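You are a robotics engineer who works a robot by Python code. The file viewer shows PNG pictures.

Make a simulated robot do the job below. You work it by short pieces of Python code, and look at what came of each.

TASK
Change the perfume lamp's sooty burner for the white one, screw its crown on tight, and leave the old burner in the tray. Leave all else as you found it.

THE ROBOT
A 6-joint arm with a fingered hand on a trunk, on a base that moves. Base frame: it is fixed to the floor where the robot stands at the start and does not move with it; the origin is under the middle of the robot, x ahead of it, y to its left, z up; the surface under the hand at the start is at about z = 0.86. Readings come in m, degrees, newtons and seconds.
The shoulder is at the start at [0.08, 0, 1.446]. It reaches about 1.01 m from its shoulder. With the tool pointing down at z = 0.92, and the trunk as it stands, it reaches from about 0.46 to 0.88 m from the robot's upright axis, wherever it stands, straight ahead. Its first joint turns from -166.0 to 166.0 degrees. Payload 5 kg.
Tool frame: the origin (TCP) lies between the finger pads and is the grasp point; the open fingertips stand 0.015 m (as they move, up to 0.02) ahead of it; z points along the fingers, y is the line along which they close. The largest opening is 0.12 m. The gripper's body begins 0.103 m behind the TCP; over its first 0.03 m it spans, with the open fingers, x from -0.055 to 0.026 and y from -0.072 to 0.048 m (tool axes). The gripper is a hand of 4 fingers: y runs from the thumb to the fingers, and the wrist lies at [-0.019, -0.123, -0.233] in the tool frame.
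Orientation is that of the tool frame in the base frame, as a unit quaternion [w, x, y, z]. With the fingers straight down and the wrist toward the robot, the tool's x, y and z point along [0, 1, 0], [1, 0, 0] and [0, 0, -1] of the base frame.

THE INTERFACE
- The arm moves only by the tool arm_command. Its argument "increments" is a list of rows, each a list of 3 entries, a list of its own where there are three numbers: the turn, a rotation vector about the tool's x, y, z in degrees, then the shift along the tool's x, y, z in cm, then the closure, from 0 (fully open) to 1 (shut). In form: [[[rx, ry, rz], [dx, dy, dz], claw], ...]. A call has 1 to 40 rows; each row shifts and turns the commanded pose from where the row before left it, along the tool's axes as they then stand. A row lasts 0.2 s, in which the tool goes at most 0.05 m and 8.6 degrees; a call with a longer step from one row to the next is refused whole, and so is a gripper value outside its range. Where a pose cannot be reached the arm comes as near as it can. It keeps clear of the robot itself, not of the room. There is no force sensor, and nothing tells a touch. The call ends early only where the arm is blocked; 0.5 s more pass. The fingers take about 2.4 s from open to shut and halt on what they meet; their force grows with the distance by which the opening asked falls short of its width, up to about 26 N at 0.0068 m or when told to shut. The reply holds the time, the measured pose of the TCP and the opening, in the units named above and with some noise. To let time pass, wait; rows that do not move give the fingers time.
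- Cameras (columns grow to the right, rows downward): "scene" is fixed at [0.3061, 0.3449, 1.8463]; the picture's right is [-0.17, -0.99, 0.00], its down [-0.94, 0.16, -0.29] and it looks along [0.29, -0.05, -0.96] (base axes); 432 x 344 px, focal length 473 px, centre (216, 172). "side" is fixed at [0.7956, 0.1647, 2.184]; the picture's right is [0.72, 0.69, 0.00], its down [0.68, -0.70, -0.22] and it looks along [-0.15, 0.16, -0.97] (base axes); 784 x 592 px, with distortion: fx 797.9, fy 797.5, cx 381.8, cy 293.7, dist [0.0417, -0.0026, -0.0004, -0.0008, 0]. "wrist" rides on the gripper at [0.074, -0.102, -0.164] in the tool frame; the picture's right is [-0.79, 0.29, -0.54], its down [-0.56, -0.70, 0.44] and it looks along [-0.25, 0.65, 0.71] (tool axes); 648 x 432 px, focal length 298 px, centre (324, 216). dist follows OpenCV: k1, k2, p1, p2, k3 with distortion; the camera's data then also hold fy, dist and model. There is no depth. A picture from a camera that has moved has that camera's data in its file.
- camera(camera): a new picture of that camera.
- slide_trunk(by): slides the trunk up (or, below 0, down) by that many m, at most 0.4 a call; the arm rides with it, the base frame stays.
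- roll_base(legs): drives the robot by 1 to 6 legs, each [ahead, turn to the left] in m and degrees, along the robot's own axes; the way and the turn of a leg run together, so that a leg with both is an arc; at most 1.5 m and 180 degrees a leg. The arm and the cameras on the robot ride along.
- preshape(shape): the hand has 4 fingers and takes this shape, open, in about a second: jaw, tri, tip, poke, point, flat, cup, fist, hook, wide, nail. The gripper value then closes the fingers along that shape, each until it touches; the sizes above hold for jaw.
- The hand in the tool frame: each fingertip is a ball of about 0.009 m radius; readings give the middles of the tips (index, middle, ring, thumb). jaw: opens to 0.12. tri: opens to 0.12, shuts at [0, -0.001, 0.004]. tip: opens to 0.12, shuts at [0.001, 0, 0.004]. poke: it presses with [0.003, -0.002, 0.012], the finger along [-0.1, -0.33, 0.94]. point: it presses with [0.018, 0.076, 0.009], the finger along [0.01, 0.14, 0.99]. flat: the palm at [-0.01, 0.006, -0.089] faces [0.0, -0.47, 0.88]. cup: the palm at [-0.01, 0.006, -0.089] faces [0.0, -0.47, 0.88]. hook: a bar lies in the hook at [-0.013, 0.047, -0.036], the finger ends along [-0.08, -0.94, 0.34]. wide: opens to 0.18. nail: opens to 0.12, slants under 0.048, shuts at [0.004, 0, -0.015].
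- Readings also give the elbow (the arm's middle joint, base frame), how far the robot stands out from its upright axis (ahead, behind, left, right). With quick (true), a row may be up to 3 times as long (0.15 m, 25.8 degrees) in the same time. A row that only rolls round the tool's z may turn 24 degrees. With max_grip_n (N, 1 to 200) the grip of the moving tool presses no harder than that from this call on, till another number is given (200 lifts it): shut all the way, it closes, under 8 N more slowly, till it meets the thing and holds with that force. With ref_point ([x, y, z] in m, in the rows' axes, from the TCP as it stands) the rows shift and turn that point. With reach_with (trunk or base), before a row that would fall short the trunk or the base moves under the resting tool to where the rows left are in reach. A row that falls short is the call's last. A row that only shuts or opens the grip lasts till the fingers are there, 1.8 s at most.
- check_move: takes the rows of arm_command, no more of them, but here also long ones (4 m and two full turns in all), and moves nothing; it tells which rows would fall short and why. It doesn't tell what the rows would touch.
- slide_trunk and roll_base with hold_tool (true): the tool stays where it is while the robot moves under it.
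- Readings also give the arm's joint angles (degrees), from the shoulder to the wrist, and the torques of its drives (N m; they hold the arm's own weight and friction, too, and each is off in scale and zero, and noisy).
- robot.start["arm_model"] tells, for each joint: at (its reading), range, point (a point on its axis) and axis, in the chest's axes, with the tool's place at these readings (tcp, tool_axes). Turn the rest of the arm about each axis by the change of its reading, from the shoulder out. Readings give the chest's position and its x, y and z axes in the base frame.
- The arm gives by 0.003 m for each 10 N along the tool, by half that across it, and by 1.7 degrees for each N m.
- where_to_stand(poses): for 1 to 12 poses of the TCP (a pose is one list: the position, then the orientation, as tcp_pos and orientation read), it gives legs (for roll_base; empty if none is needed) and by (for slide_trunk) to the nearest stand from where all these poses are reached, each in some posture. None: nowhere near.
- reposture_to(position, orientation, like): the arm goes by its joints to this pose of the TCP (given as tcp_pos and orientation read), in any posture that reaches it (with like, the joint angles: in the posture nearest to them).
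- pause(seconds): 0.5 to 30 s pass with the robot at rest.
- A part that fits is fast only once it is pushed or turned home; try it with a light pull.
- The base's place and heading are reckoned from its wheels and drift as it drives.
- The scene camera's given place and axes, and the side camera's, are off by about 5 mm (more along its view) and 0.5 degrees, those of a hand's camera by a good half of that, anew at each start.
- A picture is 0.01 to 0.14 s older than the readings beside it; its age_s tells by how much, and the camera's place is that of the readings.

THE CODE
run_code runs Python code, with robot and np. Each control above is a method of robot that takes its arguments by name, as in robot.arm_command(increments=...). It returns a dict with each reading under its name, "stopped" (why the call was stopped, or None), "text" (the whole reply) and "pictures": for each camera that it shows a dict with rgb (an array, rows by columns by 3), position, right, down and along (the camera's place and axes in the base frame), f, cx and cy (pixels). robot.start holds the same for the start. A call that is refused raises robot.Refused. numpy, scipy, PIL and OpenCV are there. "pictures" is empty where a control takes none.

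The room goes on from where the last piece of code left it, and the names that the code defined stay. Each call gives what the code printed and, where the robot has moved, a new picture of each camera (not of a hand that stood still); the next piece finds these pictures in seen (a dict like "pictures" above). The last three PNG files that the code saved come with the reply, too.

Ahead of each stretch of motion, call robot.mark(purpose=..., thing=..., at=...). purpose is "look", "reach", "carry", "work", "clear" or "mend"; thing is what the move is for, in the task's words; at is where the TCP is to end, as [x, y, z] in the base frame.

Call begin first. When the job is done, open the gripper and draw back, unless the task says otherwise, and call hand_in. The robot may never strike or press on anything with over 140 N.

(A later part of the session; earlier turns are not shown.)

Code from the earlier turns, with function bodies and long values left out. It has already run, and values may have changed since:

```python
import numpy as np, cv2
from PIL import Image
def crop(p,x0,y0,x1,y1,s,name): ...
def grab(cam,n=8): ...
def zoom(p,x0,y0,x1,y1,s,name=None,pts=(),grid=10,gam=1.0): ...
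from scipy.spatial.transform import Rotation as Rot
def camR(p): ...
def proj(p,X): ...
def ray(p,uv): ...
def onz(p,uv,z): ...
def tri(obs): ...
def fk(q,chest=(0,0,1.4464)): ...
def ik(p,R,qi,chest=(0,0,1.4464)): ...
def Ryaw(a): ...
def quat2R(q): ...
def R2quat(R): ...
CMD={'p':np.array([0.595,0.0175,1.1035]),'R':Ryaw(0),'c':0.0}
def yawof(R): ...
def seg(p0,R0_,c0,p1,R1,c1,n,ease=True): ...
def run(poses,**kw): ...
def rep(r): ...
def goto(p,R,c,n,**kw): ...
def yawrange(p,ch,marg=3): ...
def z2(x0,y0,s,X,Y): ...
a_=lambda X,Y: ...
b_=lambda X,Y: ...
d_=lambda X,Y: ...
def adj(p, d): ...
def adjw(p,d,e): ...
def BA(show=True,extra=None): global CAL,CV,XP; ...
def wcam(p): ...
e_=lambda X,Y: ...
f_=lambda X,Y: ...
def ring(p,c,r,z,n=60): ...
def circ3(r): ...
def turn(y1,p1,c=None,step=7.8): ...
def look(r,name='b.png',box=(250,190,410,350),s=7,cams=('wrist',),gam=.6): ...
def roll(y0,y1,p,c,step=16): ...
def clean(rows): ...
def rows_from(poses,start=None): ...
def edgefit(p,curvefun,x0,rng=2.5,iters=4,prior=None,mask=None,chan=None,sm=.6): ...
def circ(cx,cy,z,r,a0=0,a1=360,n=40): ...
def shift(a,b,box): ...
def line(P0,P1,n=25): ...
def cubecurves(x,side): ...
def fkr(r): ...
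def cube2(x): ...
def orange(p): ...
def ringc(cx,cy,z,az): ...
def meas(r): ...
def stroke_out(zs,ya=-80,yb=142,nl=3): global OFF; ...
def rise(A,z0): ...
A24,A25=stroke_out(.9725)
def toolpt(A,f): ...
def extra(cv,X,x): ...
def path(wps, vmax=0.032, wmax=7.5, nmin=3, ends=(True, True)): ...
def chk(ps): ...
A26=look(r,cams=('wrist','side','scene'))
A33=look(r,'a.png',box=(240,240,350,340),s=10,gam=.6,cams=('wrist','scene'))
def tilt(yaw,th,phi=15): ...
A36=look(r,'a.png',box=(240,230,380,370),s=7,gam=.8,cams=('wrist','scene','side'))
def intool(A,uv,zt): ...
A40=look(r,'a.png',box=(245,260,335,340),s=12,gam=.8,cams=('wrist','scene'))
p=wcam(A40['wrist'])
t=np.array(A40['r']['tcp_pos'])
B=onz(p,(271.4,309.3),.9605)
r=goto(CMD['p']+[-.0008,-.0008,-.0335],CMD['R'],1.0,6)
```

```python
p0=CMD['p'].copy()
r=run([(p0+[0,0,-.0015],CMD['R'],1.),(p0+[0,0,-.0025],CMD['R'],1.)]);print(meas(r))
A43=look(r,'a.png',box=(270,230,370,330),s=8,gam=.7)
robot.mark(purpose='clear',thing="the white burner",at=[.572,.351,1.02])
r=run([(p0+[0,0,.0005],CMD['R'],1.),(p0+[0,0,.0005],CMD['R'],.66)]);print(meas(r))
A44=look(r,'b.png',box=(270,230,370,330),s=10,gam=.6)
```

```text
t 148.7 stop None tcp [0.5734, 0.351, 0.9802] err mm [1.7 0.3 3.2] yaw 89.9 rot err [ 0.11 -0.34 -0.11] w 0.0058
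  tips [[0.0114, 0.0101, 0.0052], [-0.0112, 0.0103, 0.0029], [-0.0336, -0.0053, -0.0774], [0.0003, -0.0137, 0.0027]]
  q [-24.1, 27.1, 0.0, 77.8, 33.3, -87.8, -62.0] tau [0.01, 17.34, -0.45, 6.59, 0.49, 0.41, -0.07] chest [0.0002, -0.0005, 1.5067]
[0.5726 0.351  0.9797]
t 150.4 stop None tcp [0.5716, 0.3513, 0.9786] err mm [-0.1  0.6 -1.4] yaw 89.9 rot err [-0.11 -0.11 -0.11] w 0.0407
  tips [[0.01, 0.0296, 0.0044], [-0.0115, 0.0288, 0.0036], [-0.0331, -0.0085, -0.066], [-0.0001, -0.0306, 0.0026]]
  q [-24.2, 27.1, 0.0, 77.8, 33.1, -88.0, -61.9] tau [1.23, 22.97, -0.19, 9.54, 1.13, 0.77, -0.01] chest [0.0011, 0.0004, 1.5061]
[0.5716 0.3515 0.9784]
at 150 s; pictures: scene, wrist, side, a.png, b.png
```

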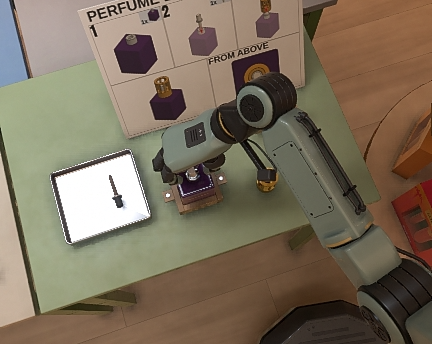

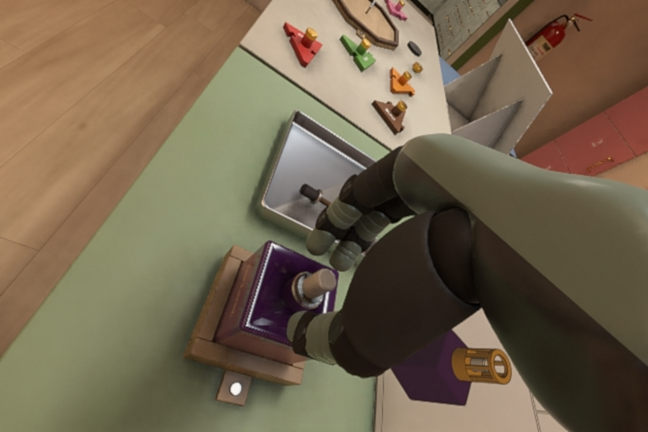

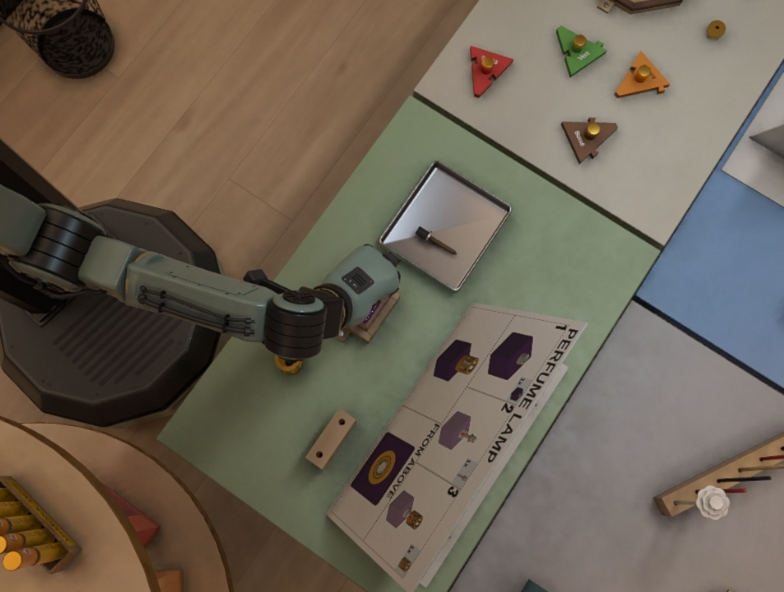

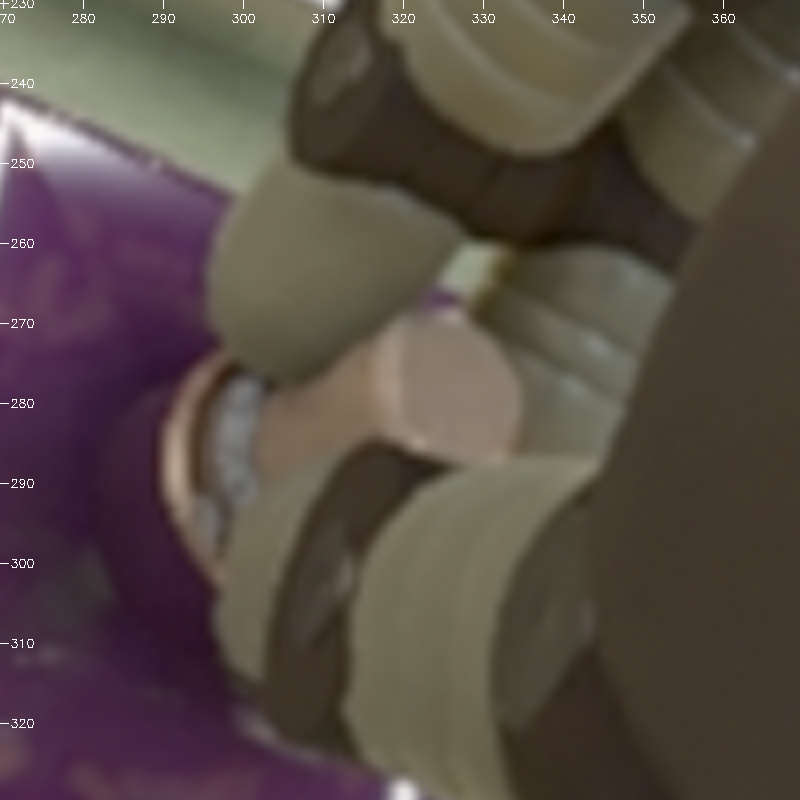

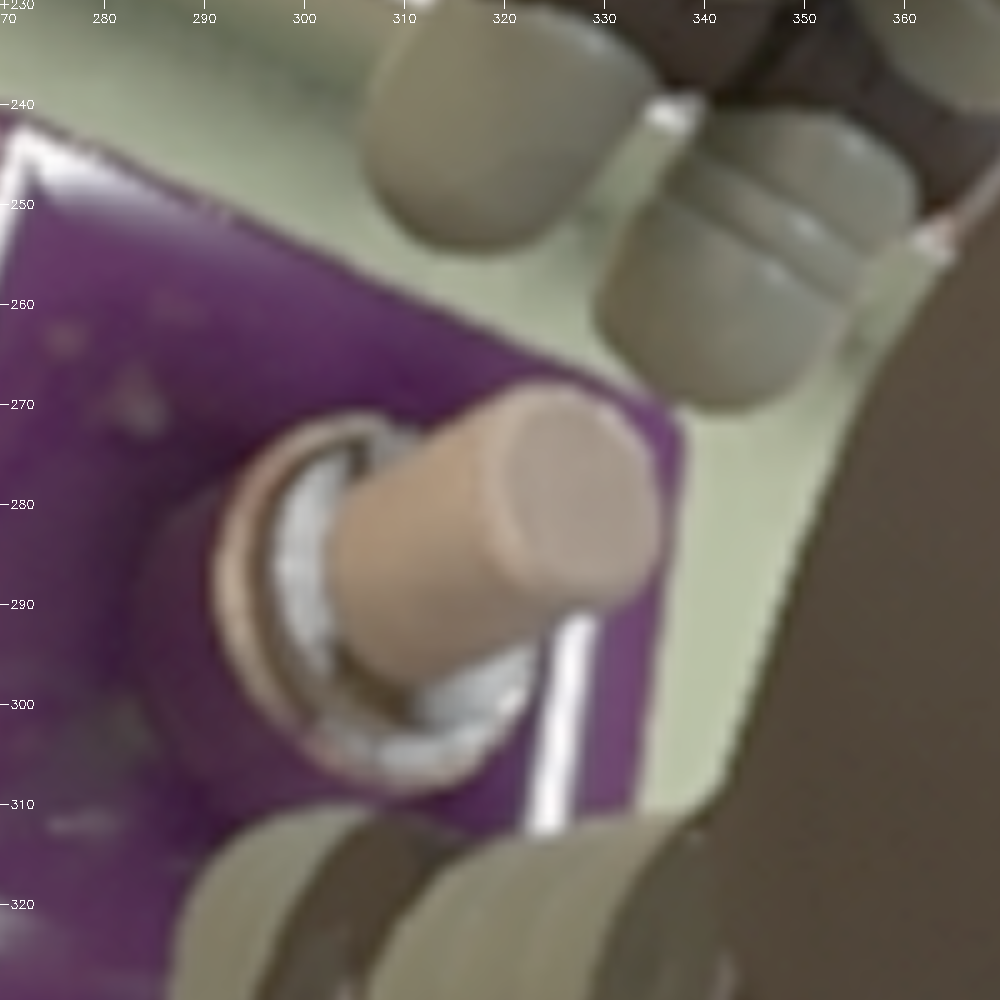

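```python
robot.mark(purpose='reach',thing="the crown",at=[.5552,.2018,.878])
x,y=CMD['p'][:2]
ps=path([([x,y,1.008],90,.62),([.568,.32,1.018],92,.55),([.558,.235,.995],97,.47),([.5555,.2025,.94],100,.45),([.5555,.2012,.878],100,.5)],vmax=.03)
for p_,R_,c_ in ps:print(p_,round(c_,2))
chk(ps);r=run(ps);print(meas(r))
A45=look(r,'a.png',cams=('wrist','side','scene'))
def crownfit(A,z0,c0):
    p=wcam(A['wrist']);po=orange(p);cam=np.array(p['position']);az=np.degrees(np.arctan2(cam[1]-c0[1],cam[0]-c0[0]))
    y,e2,tg2,uv2=edgefit(po,lambda y:ringc(y[1],y[2],y[0],az),[z0,c0[0],c0[1]],rng=4,iters=5,prior=[.0001,1,1])
    return y,e2,uv2
y,e,uv=crownfit(A45,.9153,(.5552,.2019));print(y,e)
zoom(A45['wrist'],250,190,410,350,7,'a.png',gam=.6,pts=uv)
Image.fromarray(np.hstack([zoom(A45['side'],340,272,380,312,14),zoom(A26['side'],340,272,380,312,14)])).save('b.png')
```

```text
[0.5717 0.3507 0.9947] 0.65
[0.5713 0.3476 1.0116] 0.6
[0.5674 0.3149 1.0179] 0.54
[0.5636 0.2838 1.0135] 0.51
[0.5599 0.2538 1.0042] 0.48
[0.5576 0.2308 0.9919] 0.47
[0.5561 0.2114 0.9675] 0.45
[0.5555 0.2024 0.9379] 0.45
[0.5555 0.2015 0.909 ] 0.47
[0.5555 0.2012 0.8875] 0.49
[0.5555 0.2012 0.878 ] 0.5
t 153.0 stop None tcp [0.5559, 0.2002, 0.8761] err mm [ 0.4 -1.  -1.9] yaw 100.1 rot err [ 0.01 -0.11  0.1 ] w 0.06
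  tips [[0.0117, 0.0395, 0.0056], [-0.0112, 0.0393, 0.004], [-0.0331, -0.0085, -0.066], [0.0003, -0.04, 0.0035]]
  q [-9.3, 21.0, 0.0, 70.2, 37.0, -91.4, -89.9] tau [1.12, 19.7, -0.26, 9.17, 1.24, 0.1, 0.01] chest [0.0011, 0.0003, 1.5061]
[0.5561 0.2013 0.8758]
[0.9153 0.5556 0.2034] 0.18352524128520484
at 153 s; pictures: scene, wrist, side, a.png, b.png
```

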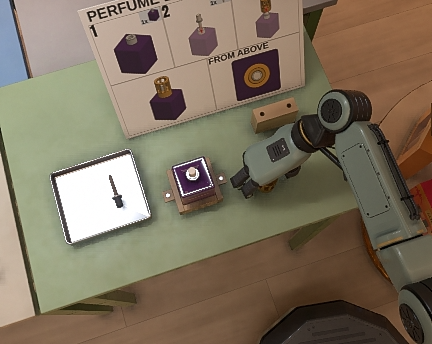

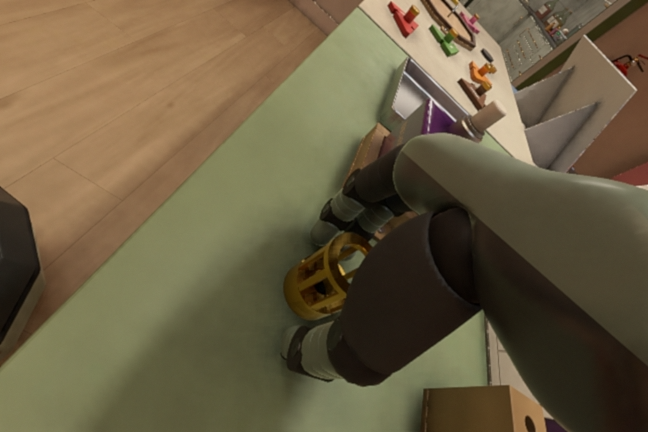

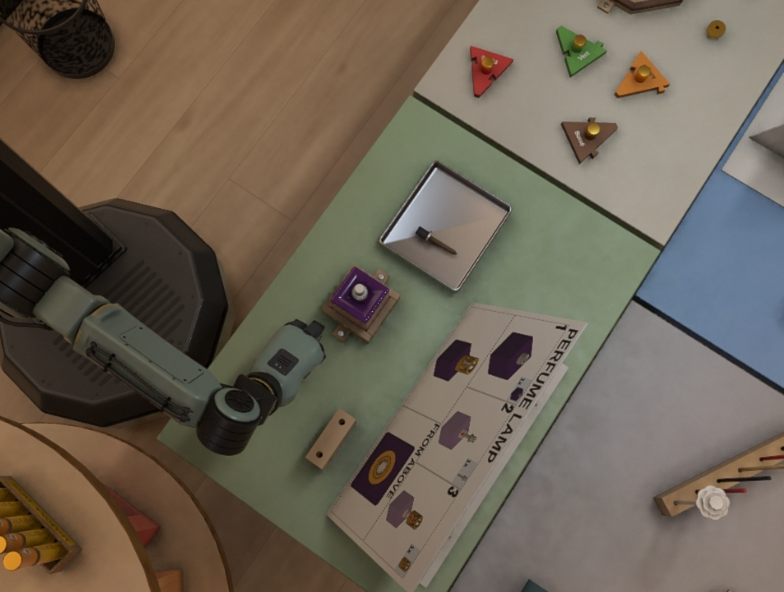

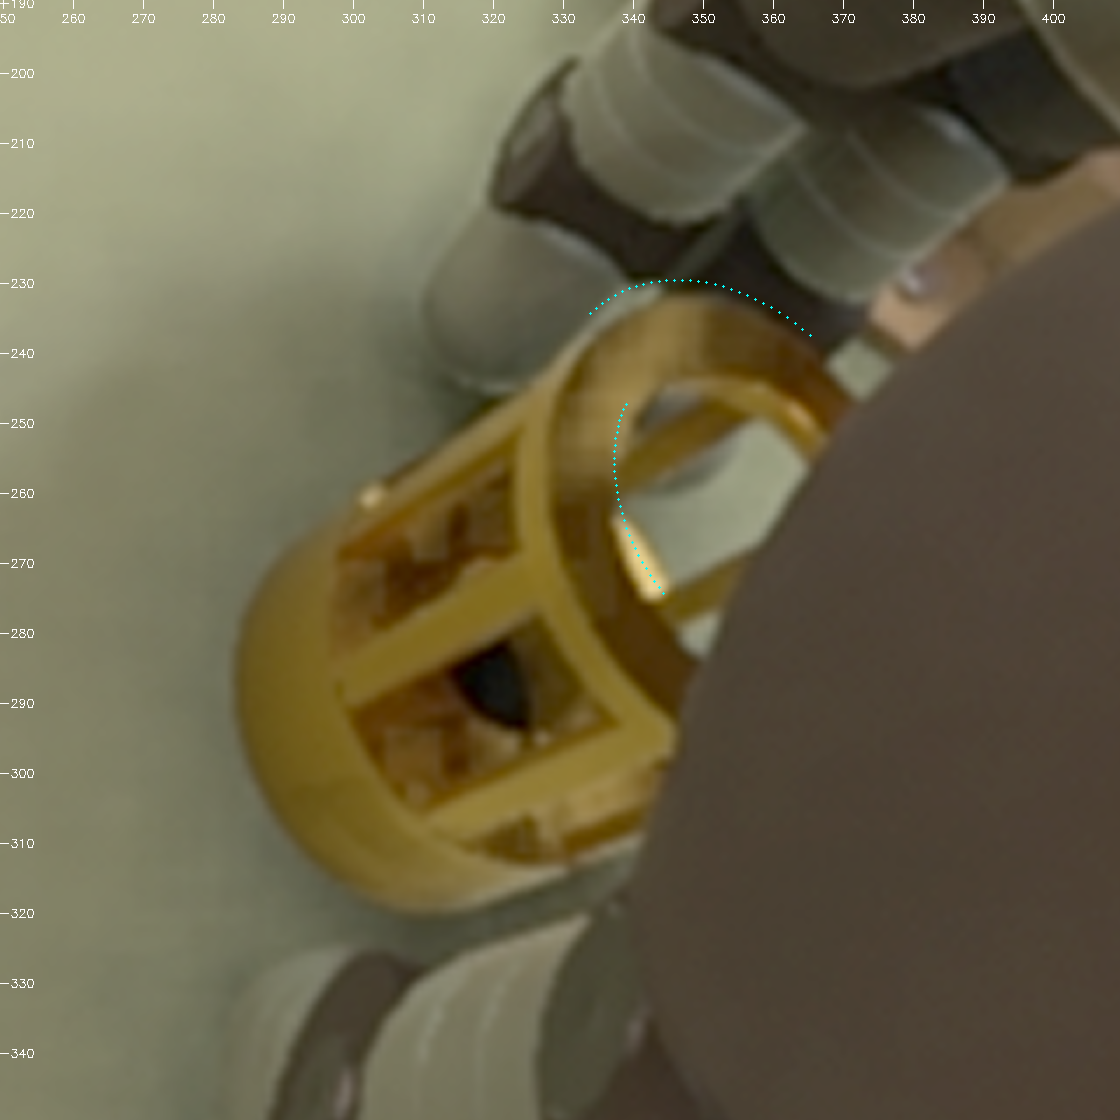

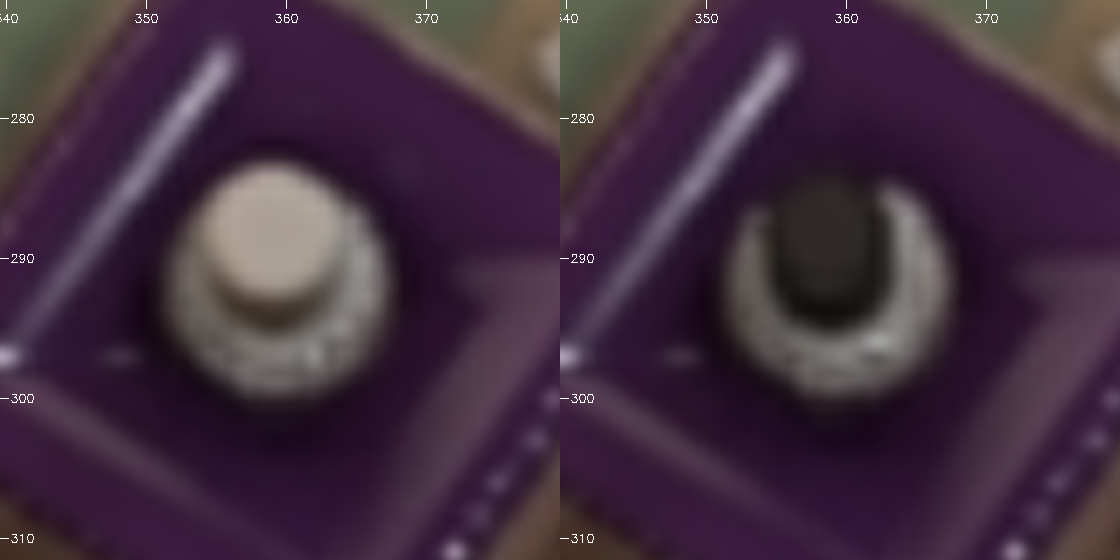

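```python
pz=CMD['p']+[-.0003,.0005,.0015]
r=run([(pz,CMD['R'],.6),(pz,CMD['R'],1.0)],max_grip_n=200);print(meas(r),circ3(r));G=meas(r)
A46=look(r,'a.png')
robot.mark(purpose='carry',thing="the crown, onto the lamp",at=[.5718,.353,.973])
ps=path([([.5552,.202,.93],100,1),([.558,.235,1.0],110,1),([.567,.31,1.02],130,1),([.5718,.353,1.011],142,1)],vmax=.028)
for p_,R_,c_ in ps:print(p_,round(yawof(R_)))
chk(ps);r=run(ps);print(meas(r),circ3(r))
A47=look(r,'b.png',box=(230,220,380,350),s=8,cams=('wrist','scene'))
```

```text
t 154.6 stop None tcp [0.5549, 0.2033, 0.8787] err mm [-0.3  1.6 -0.8] yaw 100.1 rot err [ 0.02 -0.23  0.1 ] w 0.0318
  tips [[0.011, 0.0218, 0.0055], [-0.0112, 0.0232, 0.0037], [-0.033, -0.0086, -0.0685], [-0.001, -0.0267, 0.0034]]
  q [-9.3, 20.9, 0.0, 70.9, 37.0, -91.8, -89.6] tau [1.52, 19.39, -0.38, 8.92, 1.4, 0.08, 0.04] chest [0.0012, 0.0002, 1.506]
[0.5557 0.2028 0.8786] (array([-0.0016, -0.0008]), np.float64(0.02588208581239295), array([0.5566, 0.2028, 0.8747]))
[0.5552 0.2017 0.8907] 100
[0.5552 0.2018 0.9127] 100
[0.5553 0.2028 0.9394] 100
[0.556  0.212  0.9684] 103
[0.5573 0.227  0.9926] 108
[0.559  0.2448 1.0054] 113
[0.5622 0.2711 1.0145] 120
[0.5658 0.3003 1.0196] 127
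[0.5689 0.3268 1.0185] 135
[0.5709 0.3451 1.0138] 140
[0.5718 0.353  1.011 ] 142
t 157.3 stop None tcp [0.5728, 0.3531, 1.0101] err mm [ 1.   0.1 -0.9] yaw 142.0 rot err [ 0.16  0.2  -0.05] w 0.0281
  tips [[0.011, 0.0218, 0.0055], [-0.0119, 0.022, 0.0042], [-0.0325, -0.0057, -0.0777], [-0.001, -0.0267, 0.0034]]
  q [-26.0, 47.6, 0.0, 45.9, 34.8, -108.3, -109.3] tau [1.35, 28.28, -0.32, 8.55, 1.22, -0.54, 0.0] chest [0.0012, 0.0002, 1.5061]
[0.5726 0.3534 1.0099] (array([-0.0007, -0.0011]), np.float64(0.025650432199790952), array([0.574 , 0.353 , 1.0061]))
at 157 s; pictures: scene, wrist, side, a.png, b.png
```

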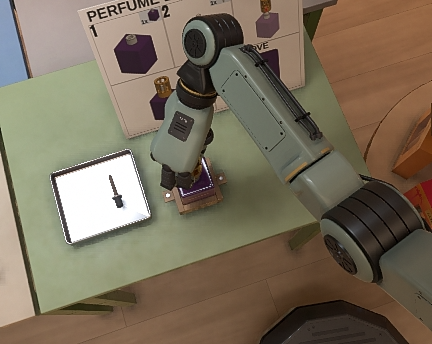

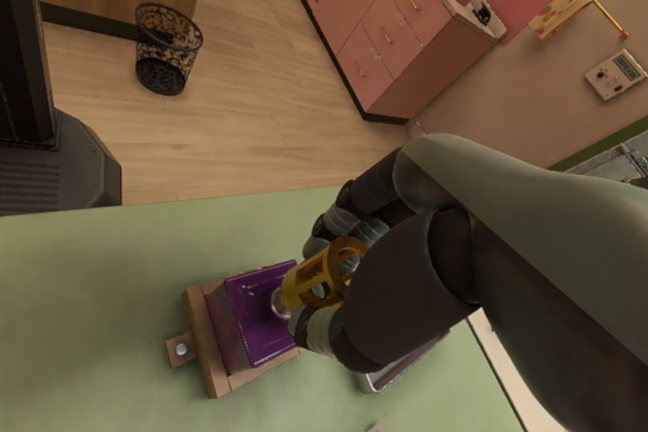

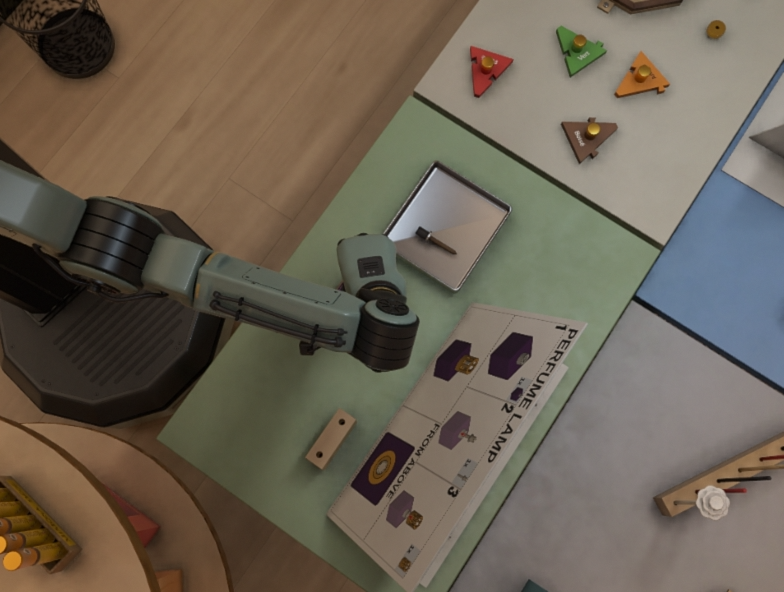

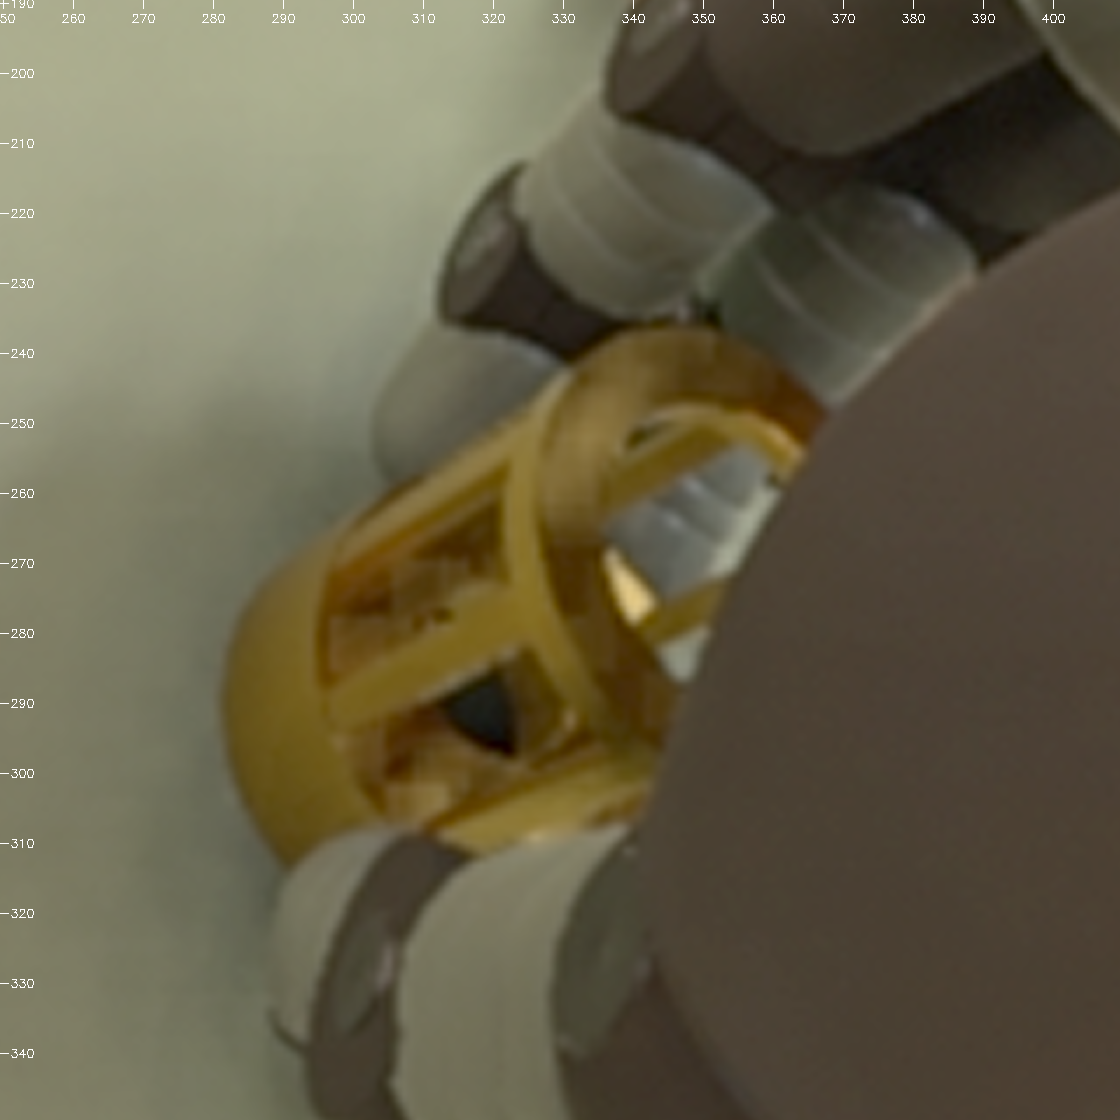

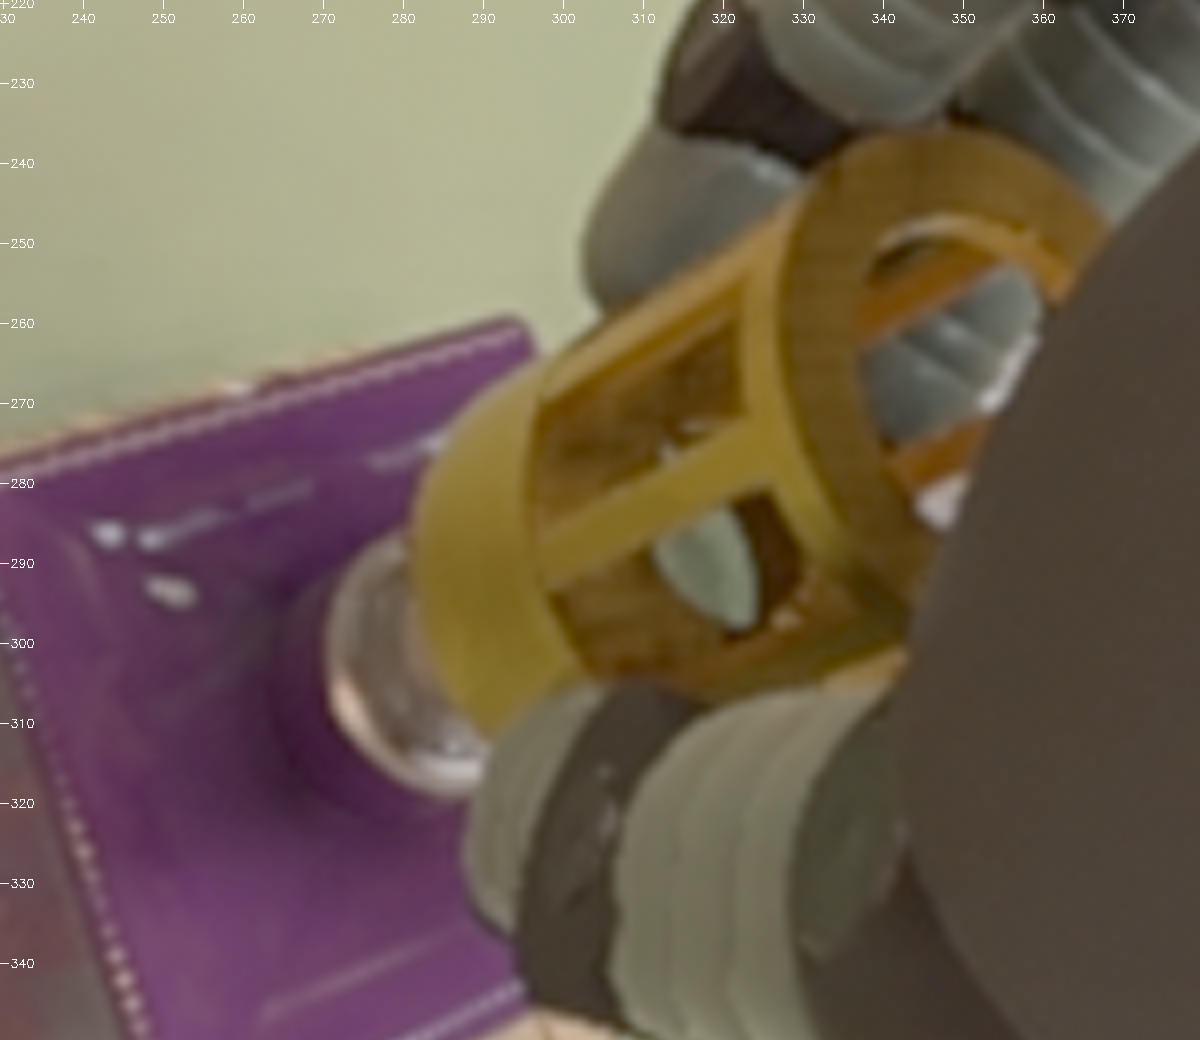

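```python
def azof(p,c): cam=np.array(p['position']);return np.degrees(np.arctan2(cam[1]-c[1],cam[0]-c[0]))
# radii from the earlier full views
p=wcam(A45['wrist']);az=azof(p,(.5552,.2019))
y,e,tg,uv=edgefit(p,lambda y:circ(y[0],y[1],.861,y[2],az-70,az+80,50),[.5552,.2019,.0197],rng=3);print('crown rim on table',y,e)
RB=y[2]
p=wcam(A33['wrist']);az=azof(p,(.5715,.353))
y,e,tg,uv=edgefit(p,lambda y:circ(y[0],y[1],.96,y[2],az-140,az+140,60),[.5714,.352,.0135],rng=2.5);print('neck',y,e)
RN=y[2]
def align(A,zb,name,neck=True):
    p=wcam(A['wrist']);t=np.array(A['r']['tcp_pos']);az=azof(p,t);pp=[]
    y,e,tg,uv=edgefit(p,lambda y:circ(y[0],y[1],t[2]-zb,RB,az-70,az+25,40),[t[0]+.001,t[1]],rng=4);print('rim',y,e);pp+=list(uv)
    y2,e,tg,uv=edgefit(orange(p),lambda y:ringc(y[0],y[1],t[2]-zb+.0543,az),[t[0]+.001,t[1]],rng=4);print('ring',y2,e);pp+=list(uv)
    if neck:
        n,e,tg,uv=edgefit(p,lambda y:circ(y[0],y[1],.96,RN,az-55,az+75,40),[.5718,.353],rng=4);print('neck',n,e,'neck-rim mm',(n-y)*1e3);pp+=list(uv)
    zoom(p,255,225,375,330,10,name,gam=.6,pts=pp)
align(A46,.0177,'a.png',False);align(A47,.0177,'b.png')
```

```text
crown rim on table [0.5574 0.2026 0.0201] 0.09318615535298215
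neck [0.572  0.3529 0.0127] 0.10114925209294323
rim [0.5571 0.2008] 0.07278026410659759
ring [0.5557 0.2005] 0.2445400768206081
rim [0.5726 0.3548] 0.20376588126537032
ring [0.5719 0.3548] 0.2585664363488728
neck [0.5721 0.3542] 0.08315456487380239 neck-rim mm [-0.4657 -0.5155]
at 157 s; pictures: a.png, b.png
```

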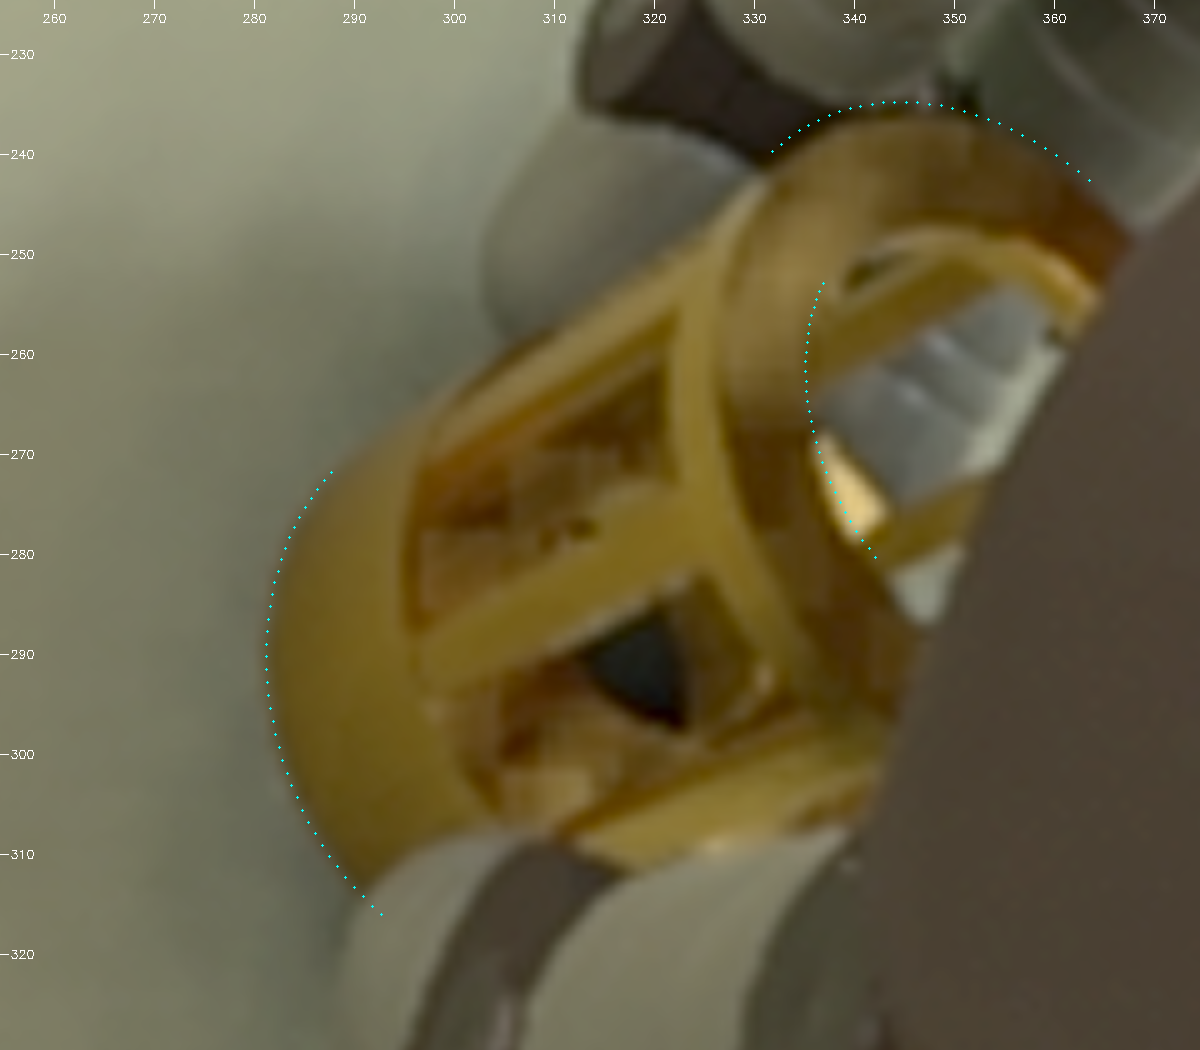

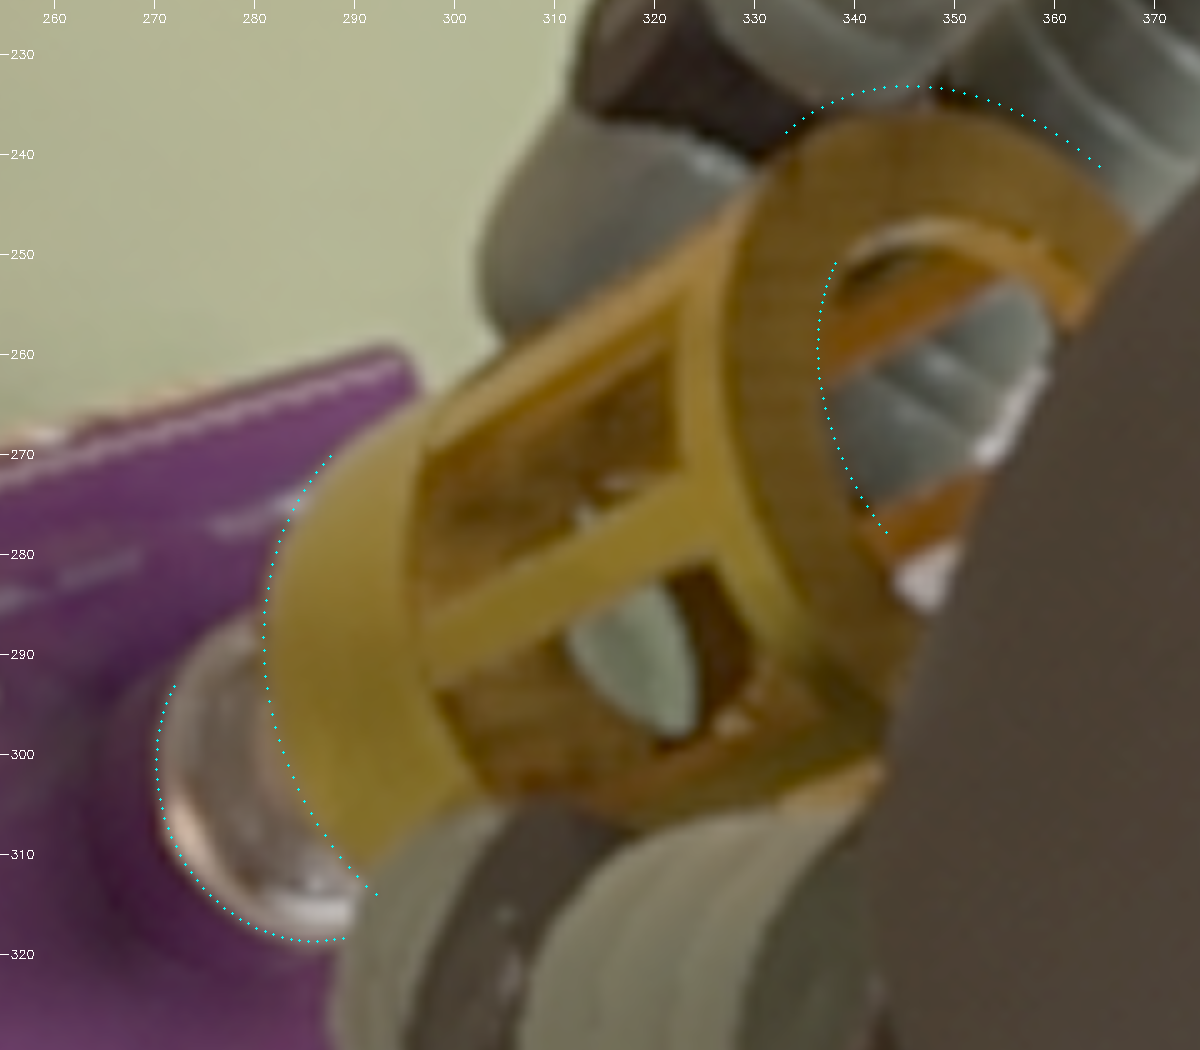

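```python
r=goto(CMD['p']+[-.0003,-.0003,-.017],CMD['R'],1.0,4);print(meas(r))
A48=look(r,'a.png',box=(230,220,380,350),s=8)
p=wcam(A48['wrist']);t=np.array(A48['r']['tcp_pos'])
def cuberef(A):
    p=wcam(A['wrist'])
    def cv_(x):
        cx,cy,yaw=x;z=.943;h=.034
        Rz=Rot.from_euler('z',yaw).as_matrix();C=np.array([cx,cy,z]);f=lambda a,b,c=0:C+Rz@np.array([a,b,c])
        L=[line(f(-h,-.028),f(-h,.02),30),line(f(-.028,-h),f(.028,-h),30),line(f(h,-.028),f(h,-.012),12)]
        return np.vstack([l[0] for l in L]),np.vstack([l[1] for l in L])
    return edgefit(p,cv_,[.572,.354,np.radians(9.5)],rng=4,iters=5)
for A in(A47,A48):
    x,e,tg,uv=cuberef(A);print('cube',x,e)
align(A48,.0177,'b.png',False)
print(onz(wcam(A47['wrist']),(181.3,349.5),.868))
zoom(A48['wrist'],160,260,300,400,7,'c.png',pts=uv,gam=.7);
```

```text
t 158.5 stop None tcp [0.5724, 0.3539, 0.9936] err mm [ 0.9  1.2 -0.4] yaw 141.8 rot err [ 0.15 -0.05 -0.15] w 0.0281
  tips [[0.011, 0.0218, 0.0055], [-0.0119, 0.022, 0.0042], [-0.0325, -0.0057, -0.0777], [-0.001, -0.0267, 0.0034]]
  q [-25.9, 48.1, 0.0, 42.1, 34.3, -105.4, -111.2] tau [0.9, 28.34, -0.01, 8.64, 1.18, -0.58, 0.11] chest [0.0014, 0.0005, 1.5061]
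[0.5733 0.3539 0.9932]
cube [0.5715 0.3546 0.1703] 0.11554305915742304
cube [0.5713 0.3526 0.1679] 0.1670218885056222
rim [0.5751 0.3519] 0.27701008749568207
ring [0.5731 0.3532] 0.36288366626467
[0.5823 0.2963 0.868 ]
at 159 s; pictures: scene, wrist, side, a.png, b.png, c.png
```

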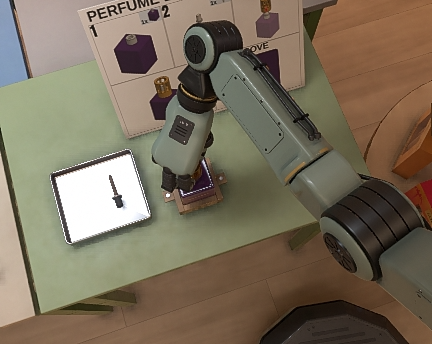

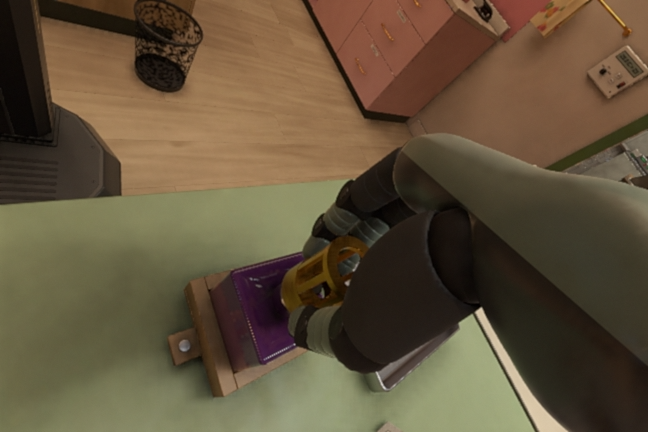

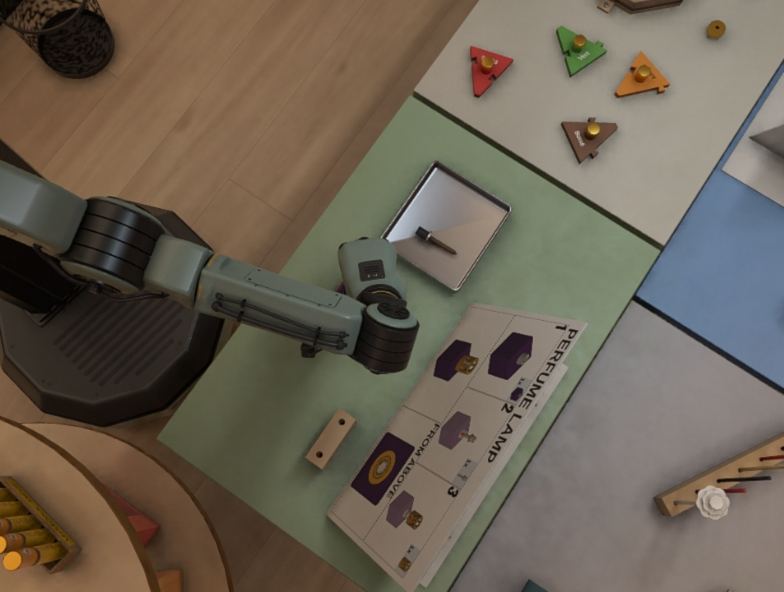

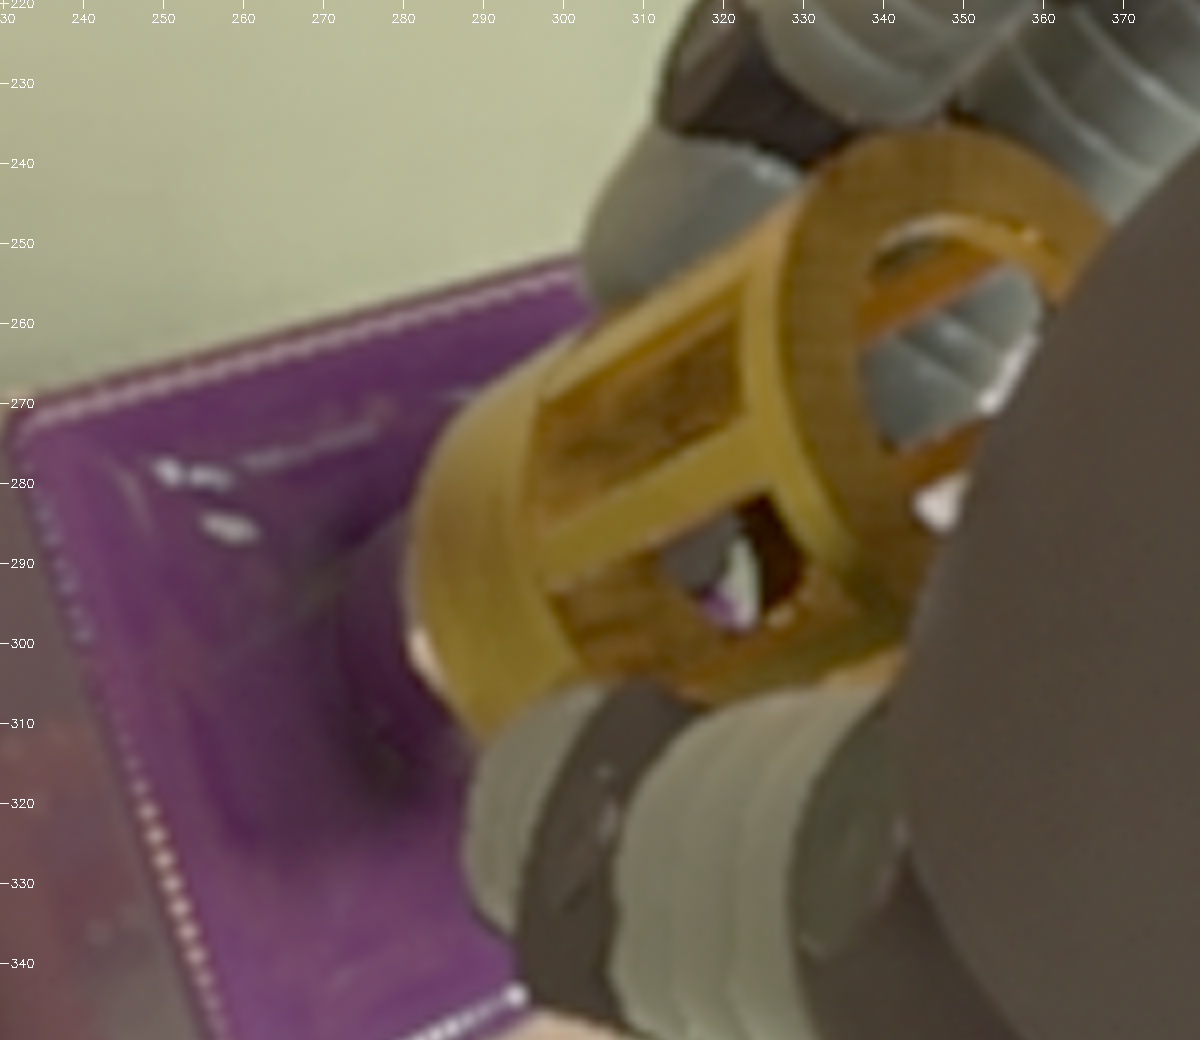

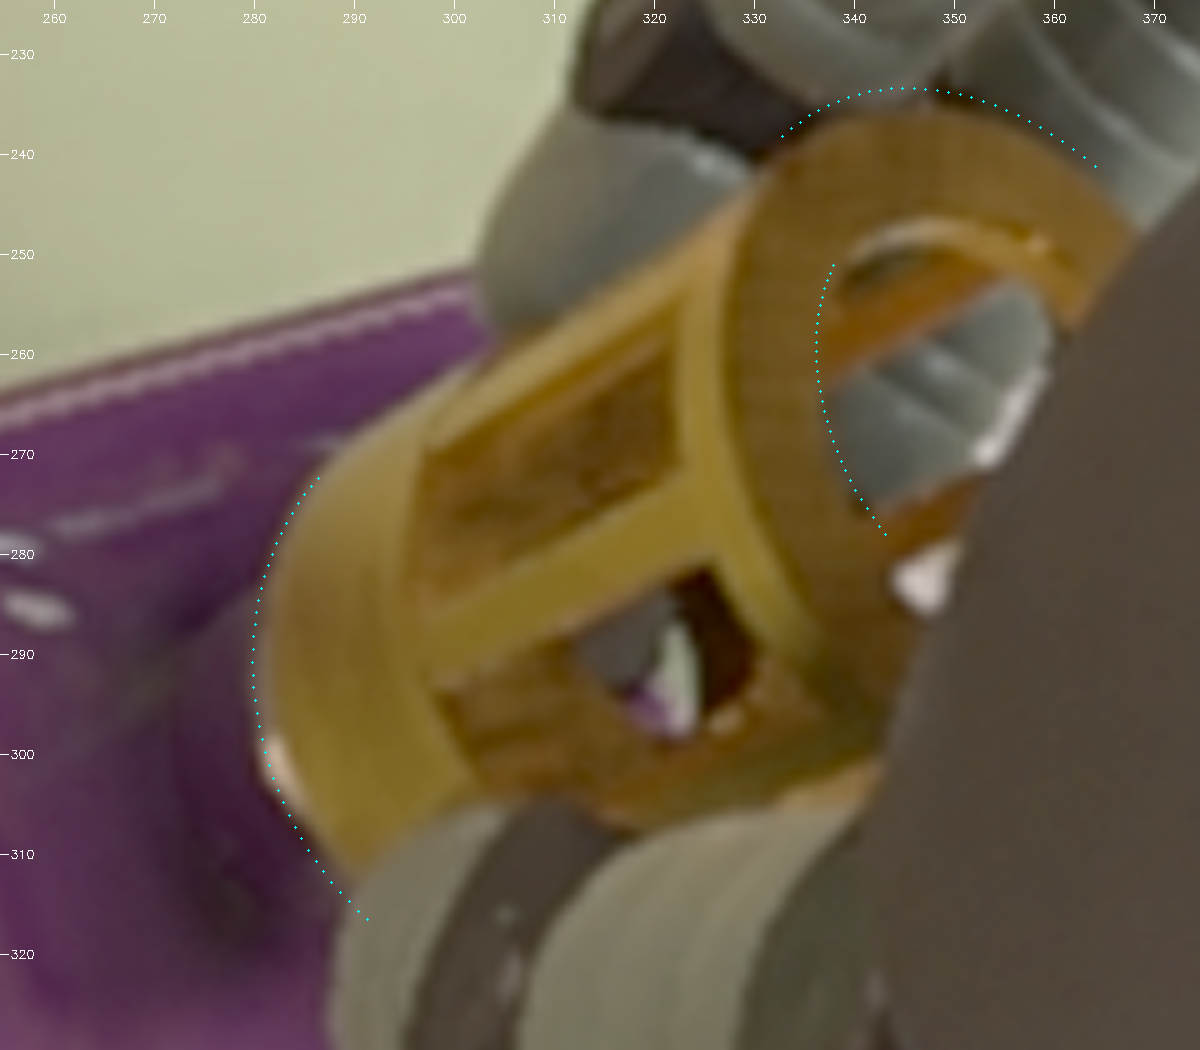

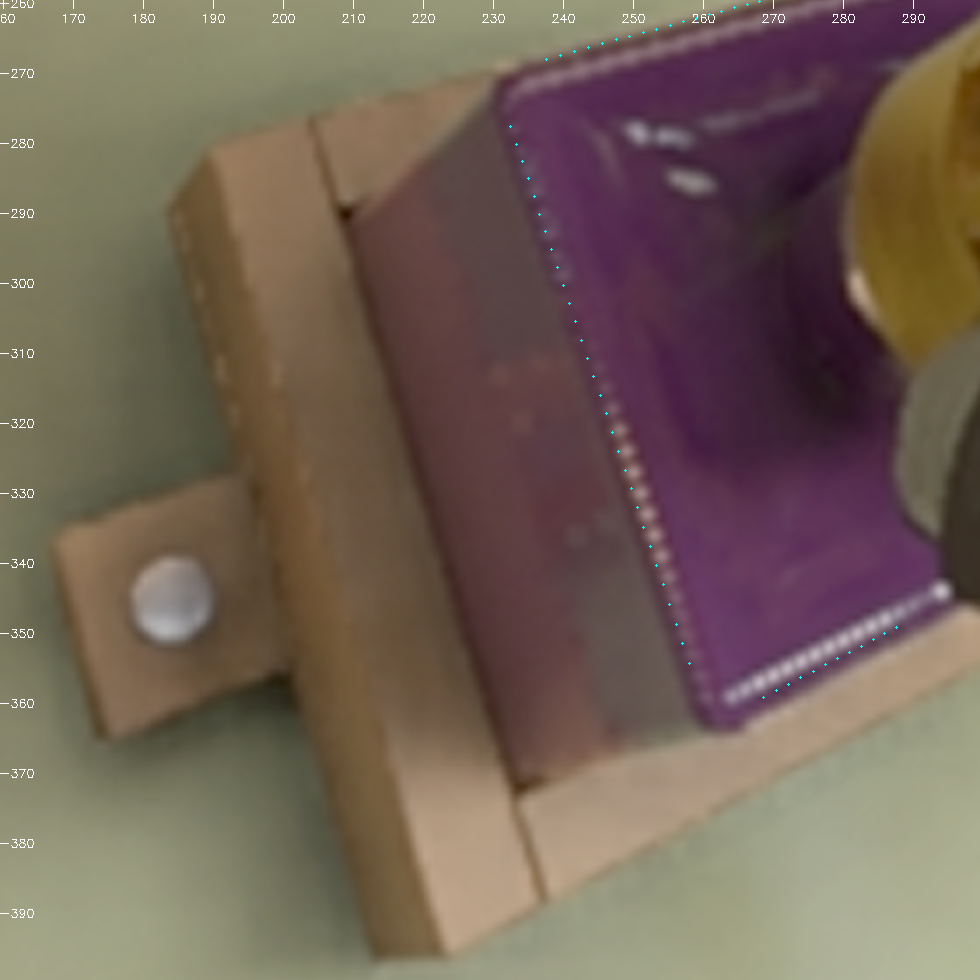

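```python
W=grab('wrist',12);A48['wrist']=W;p=wcam(W);print(W['position'],A48['r']['tcp_pos'])
zf=.9935-.0177+.0168
hole=onz(p,(320.5,287.3),zf);st=onz(p,(312.5,284),.9855);print(hole,st)
zoom(p,300,268,340,305,26,'a.png',gam=.55,pts=ring(p,hole,.008,zf,40)+[tuple(q)+((255,0,0),) for q in ring(p,st,.007,.9845,40)])
p7=wcam(A47['wrist']);zoom(p7,300,268,340,305,26,'b.png',gam=.55,pts=ring(p7,onz(p7,(320.5,287.3),zf+.0166),.008,zf+.0166,40))
for A,uv in[(A47,(181.3,349.5)),(A48,(184.1,345.1)),(A25,(190.3,344))]:print('bolt',onz(wcam(A['wrist']),uv,.868),XP['boltR'])
print('stone by the fixed cameras',tri([(CV['sd'],(359,287.9)),(wcam(A44['wrist']),(327.3,278.7))]),onz(CV['sd'],(359,287.9),.9855),onz(CV['sd'],(359.3,291.8),.9605))
```

```text
[0.6082 0.2321 1.1555] [0.5724, 0.3539, 0.9936]
[0.5758 0.3532 0.9926] [0.5714 0.3525 0.9855]
bolt [0.5823 0.2963 0.868 ] [0.5809 0.2946 0.8683]
bolt [0.5815 0.2935 0.868 ] [0.5809 0.2946 0.8683]
bolt [0.5812 0.2946 0.868 ] [0.5809 0.2946 0.8683]
stone by the fixed cameras (array([0.5716, 0.3534, 0.9859]), [array([-0.,  0.]), array([-0. , -0.1])]) [0.5715 0.3535 0.9855] [0.5716 0.3532 0.9605]
at 159 s; pictures: a.png, b.png
```

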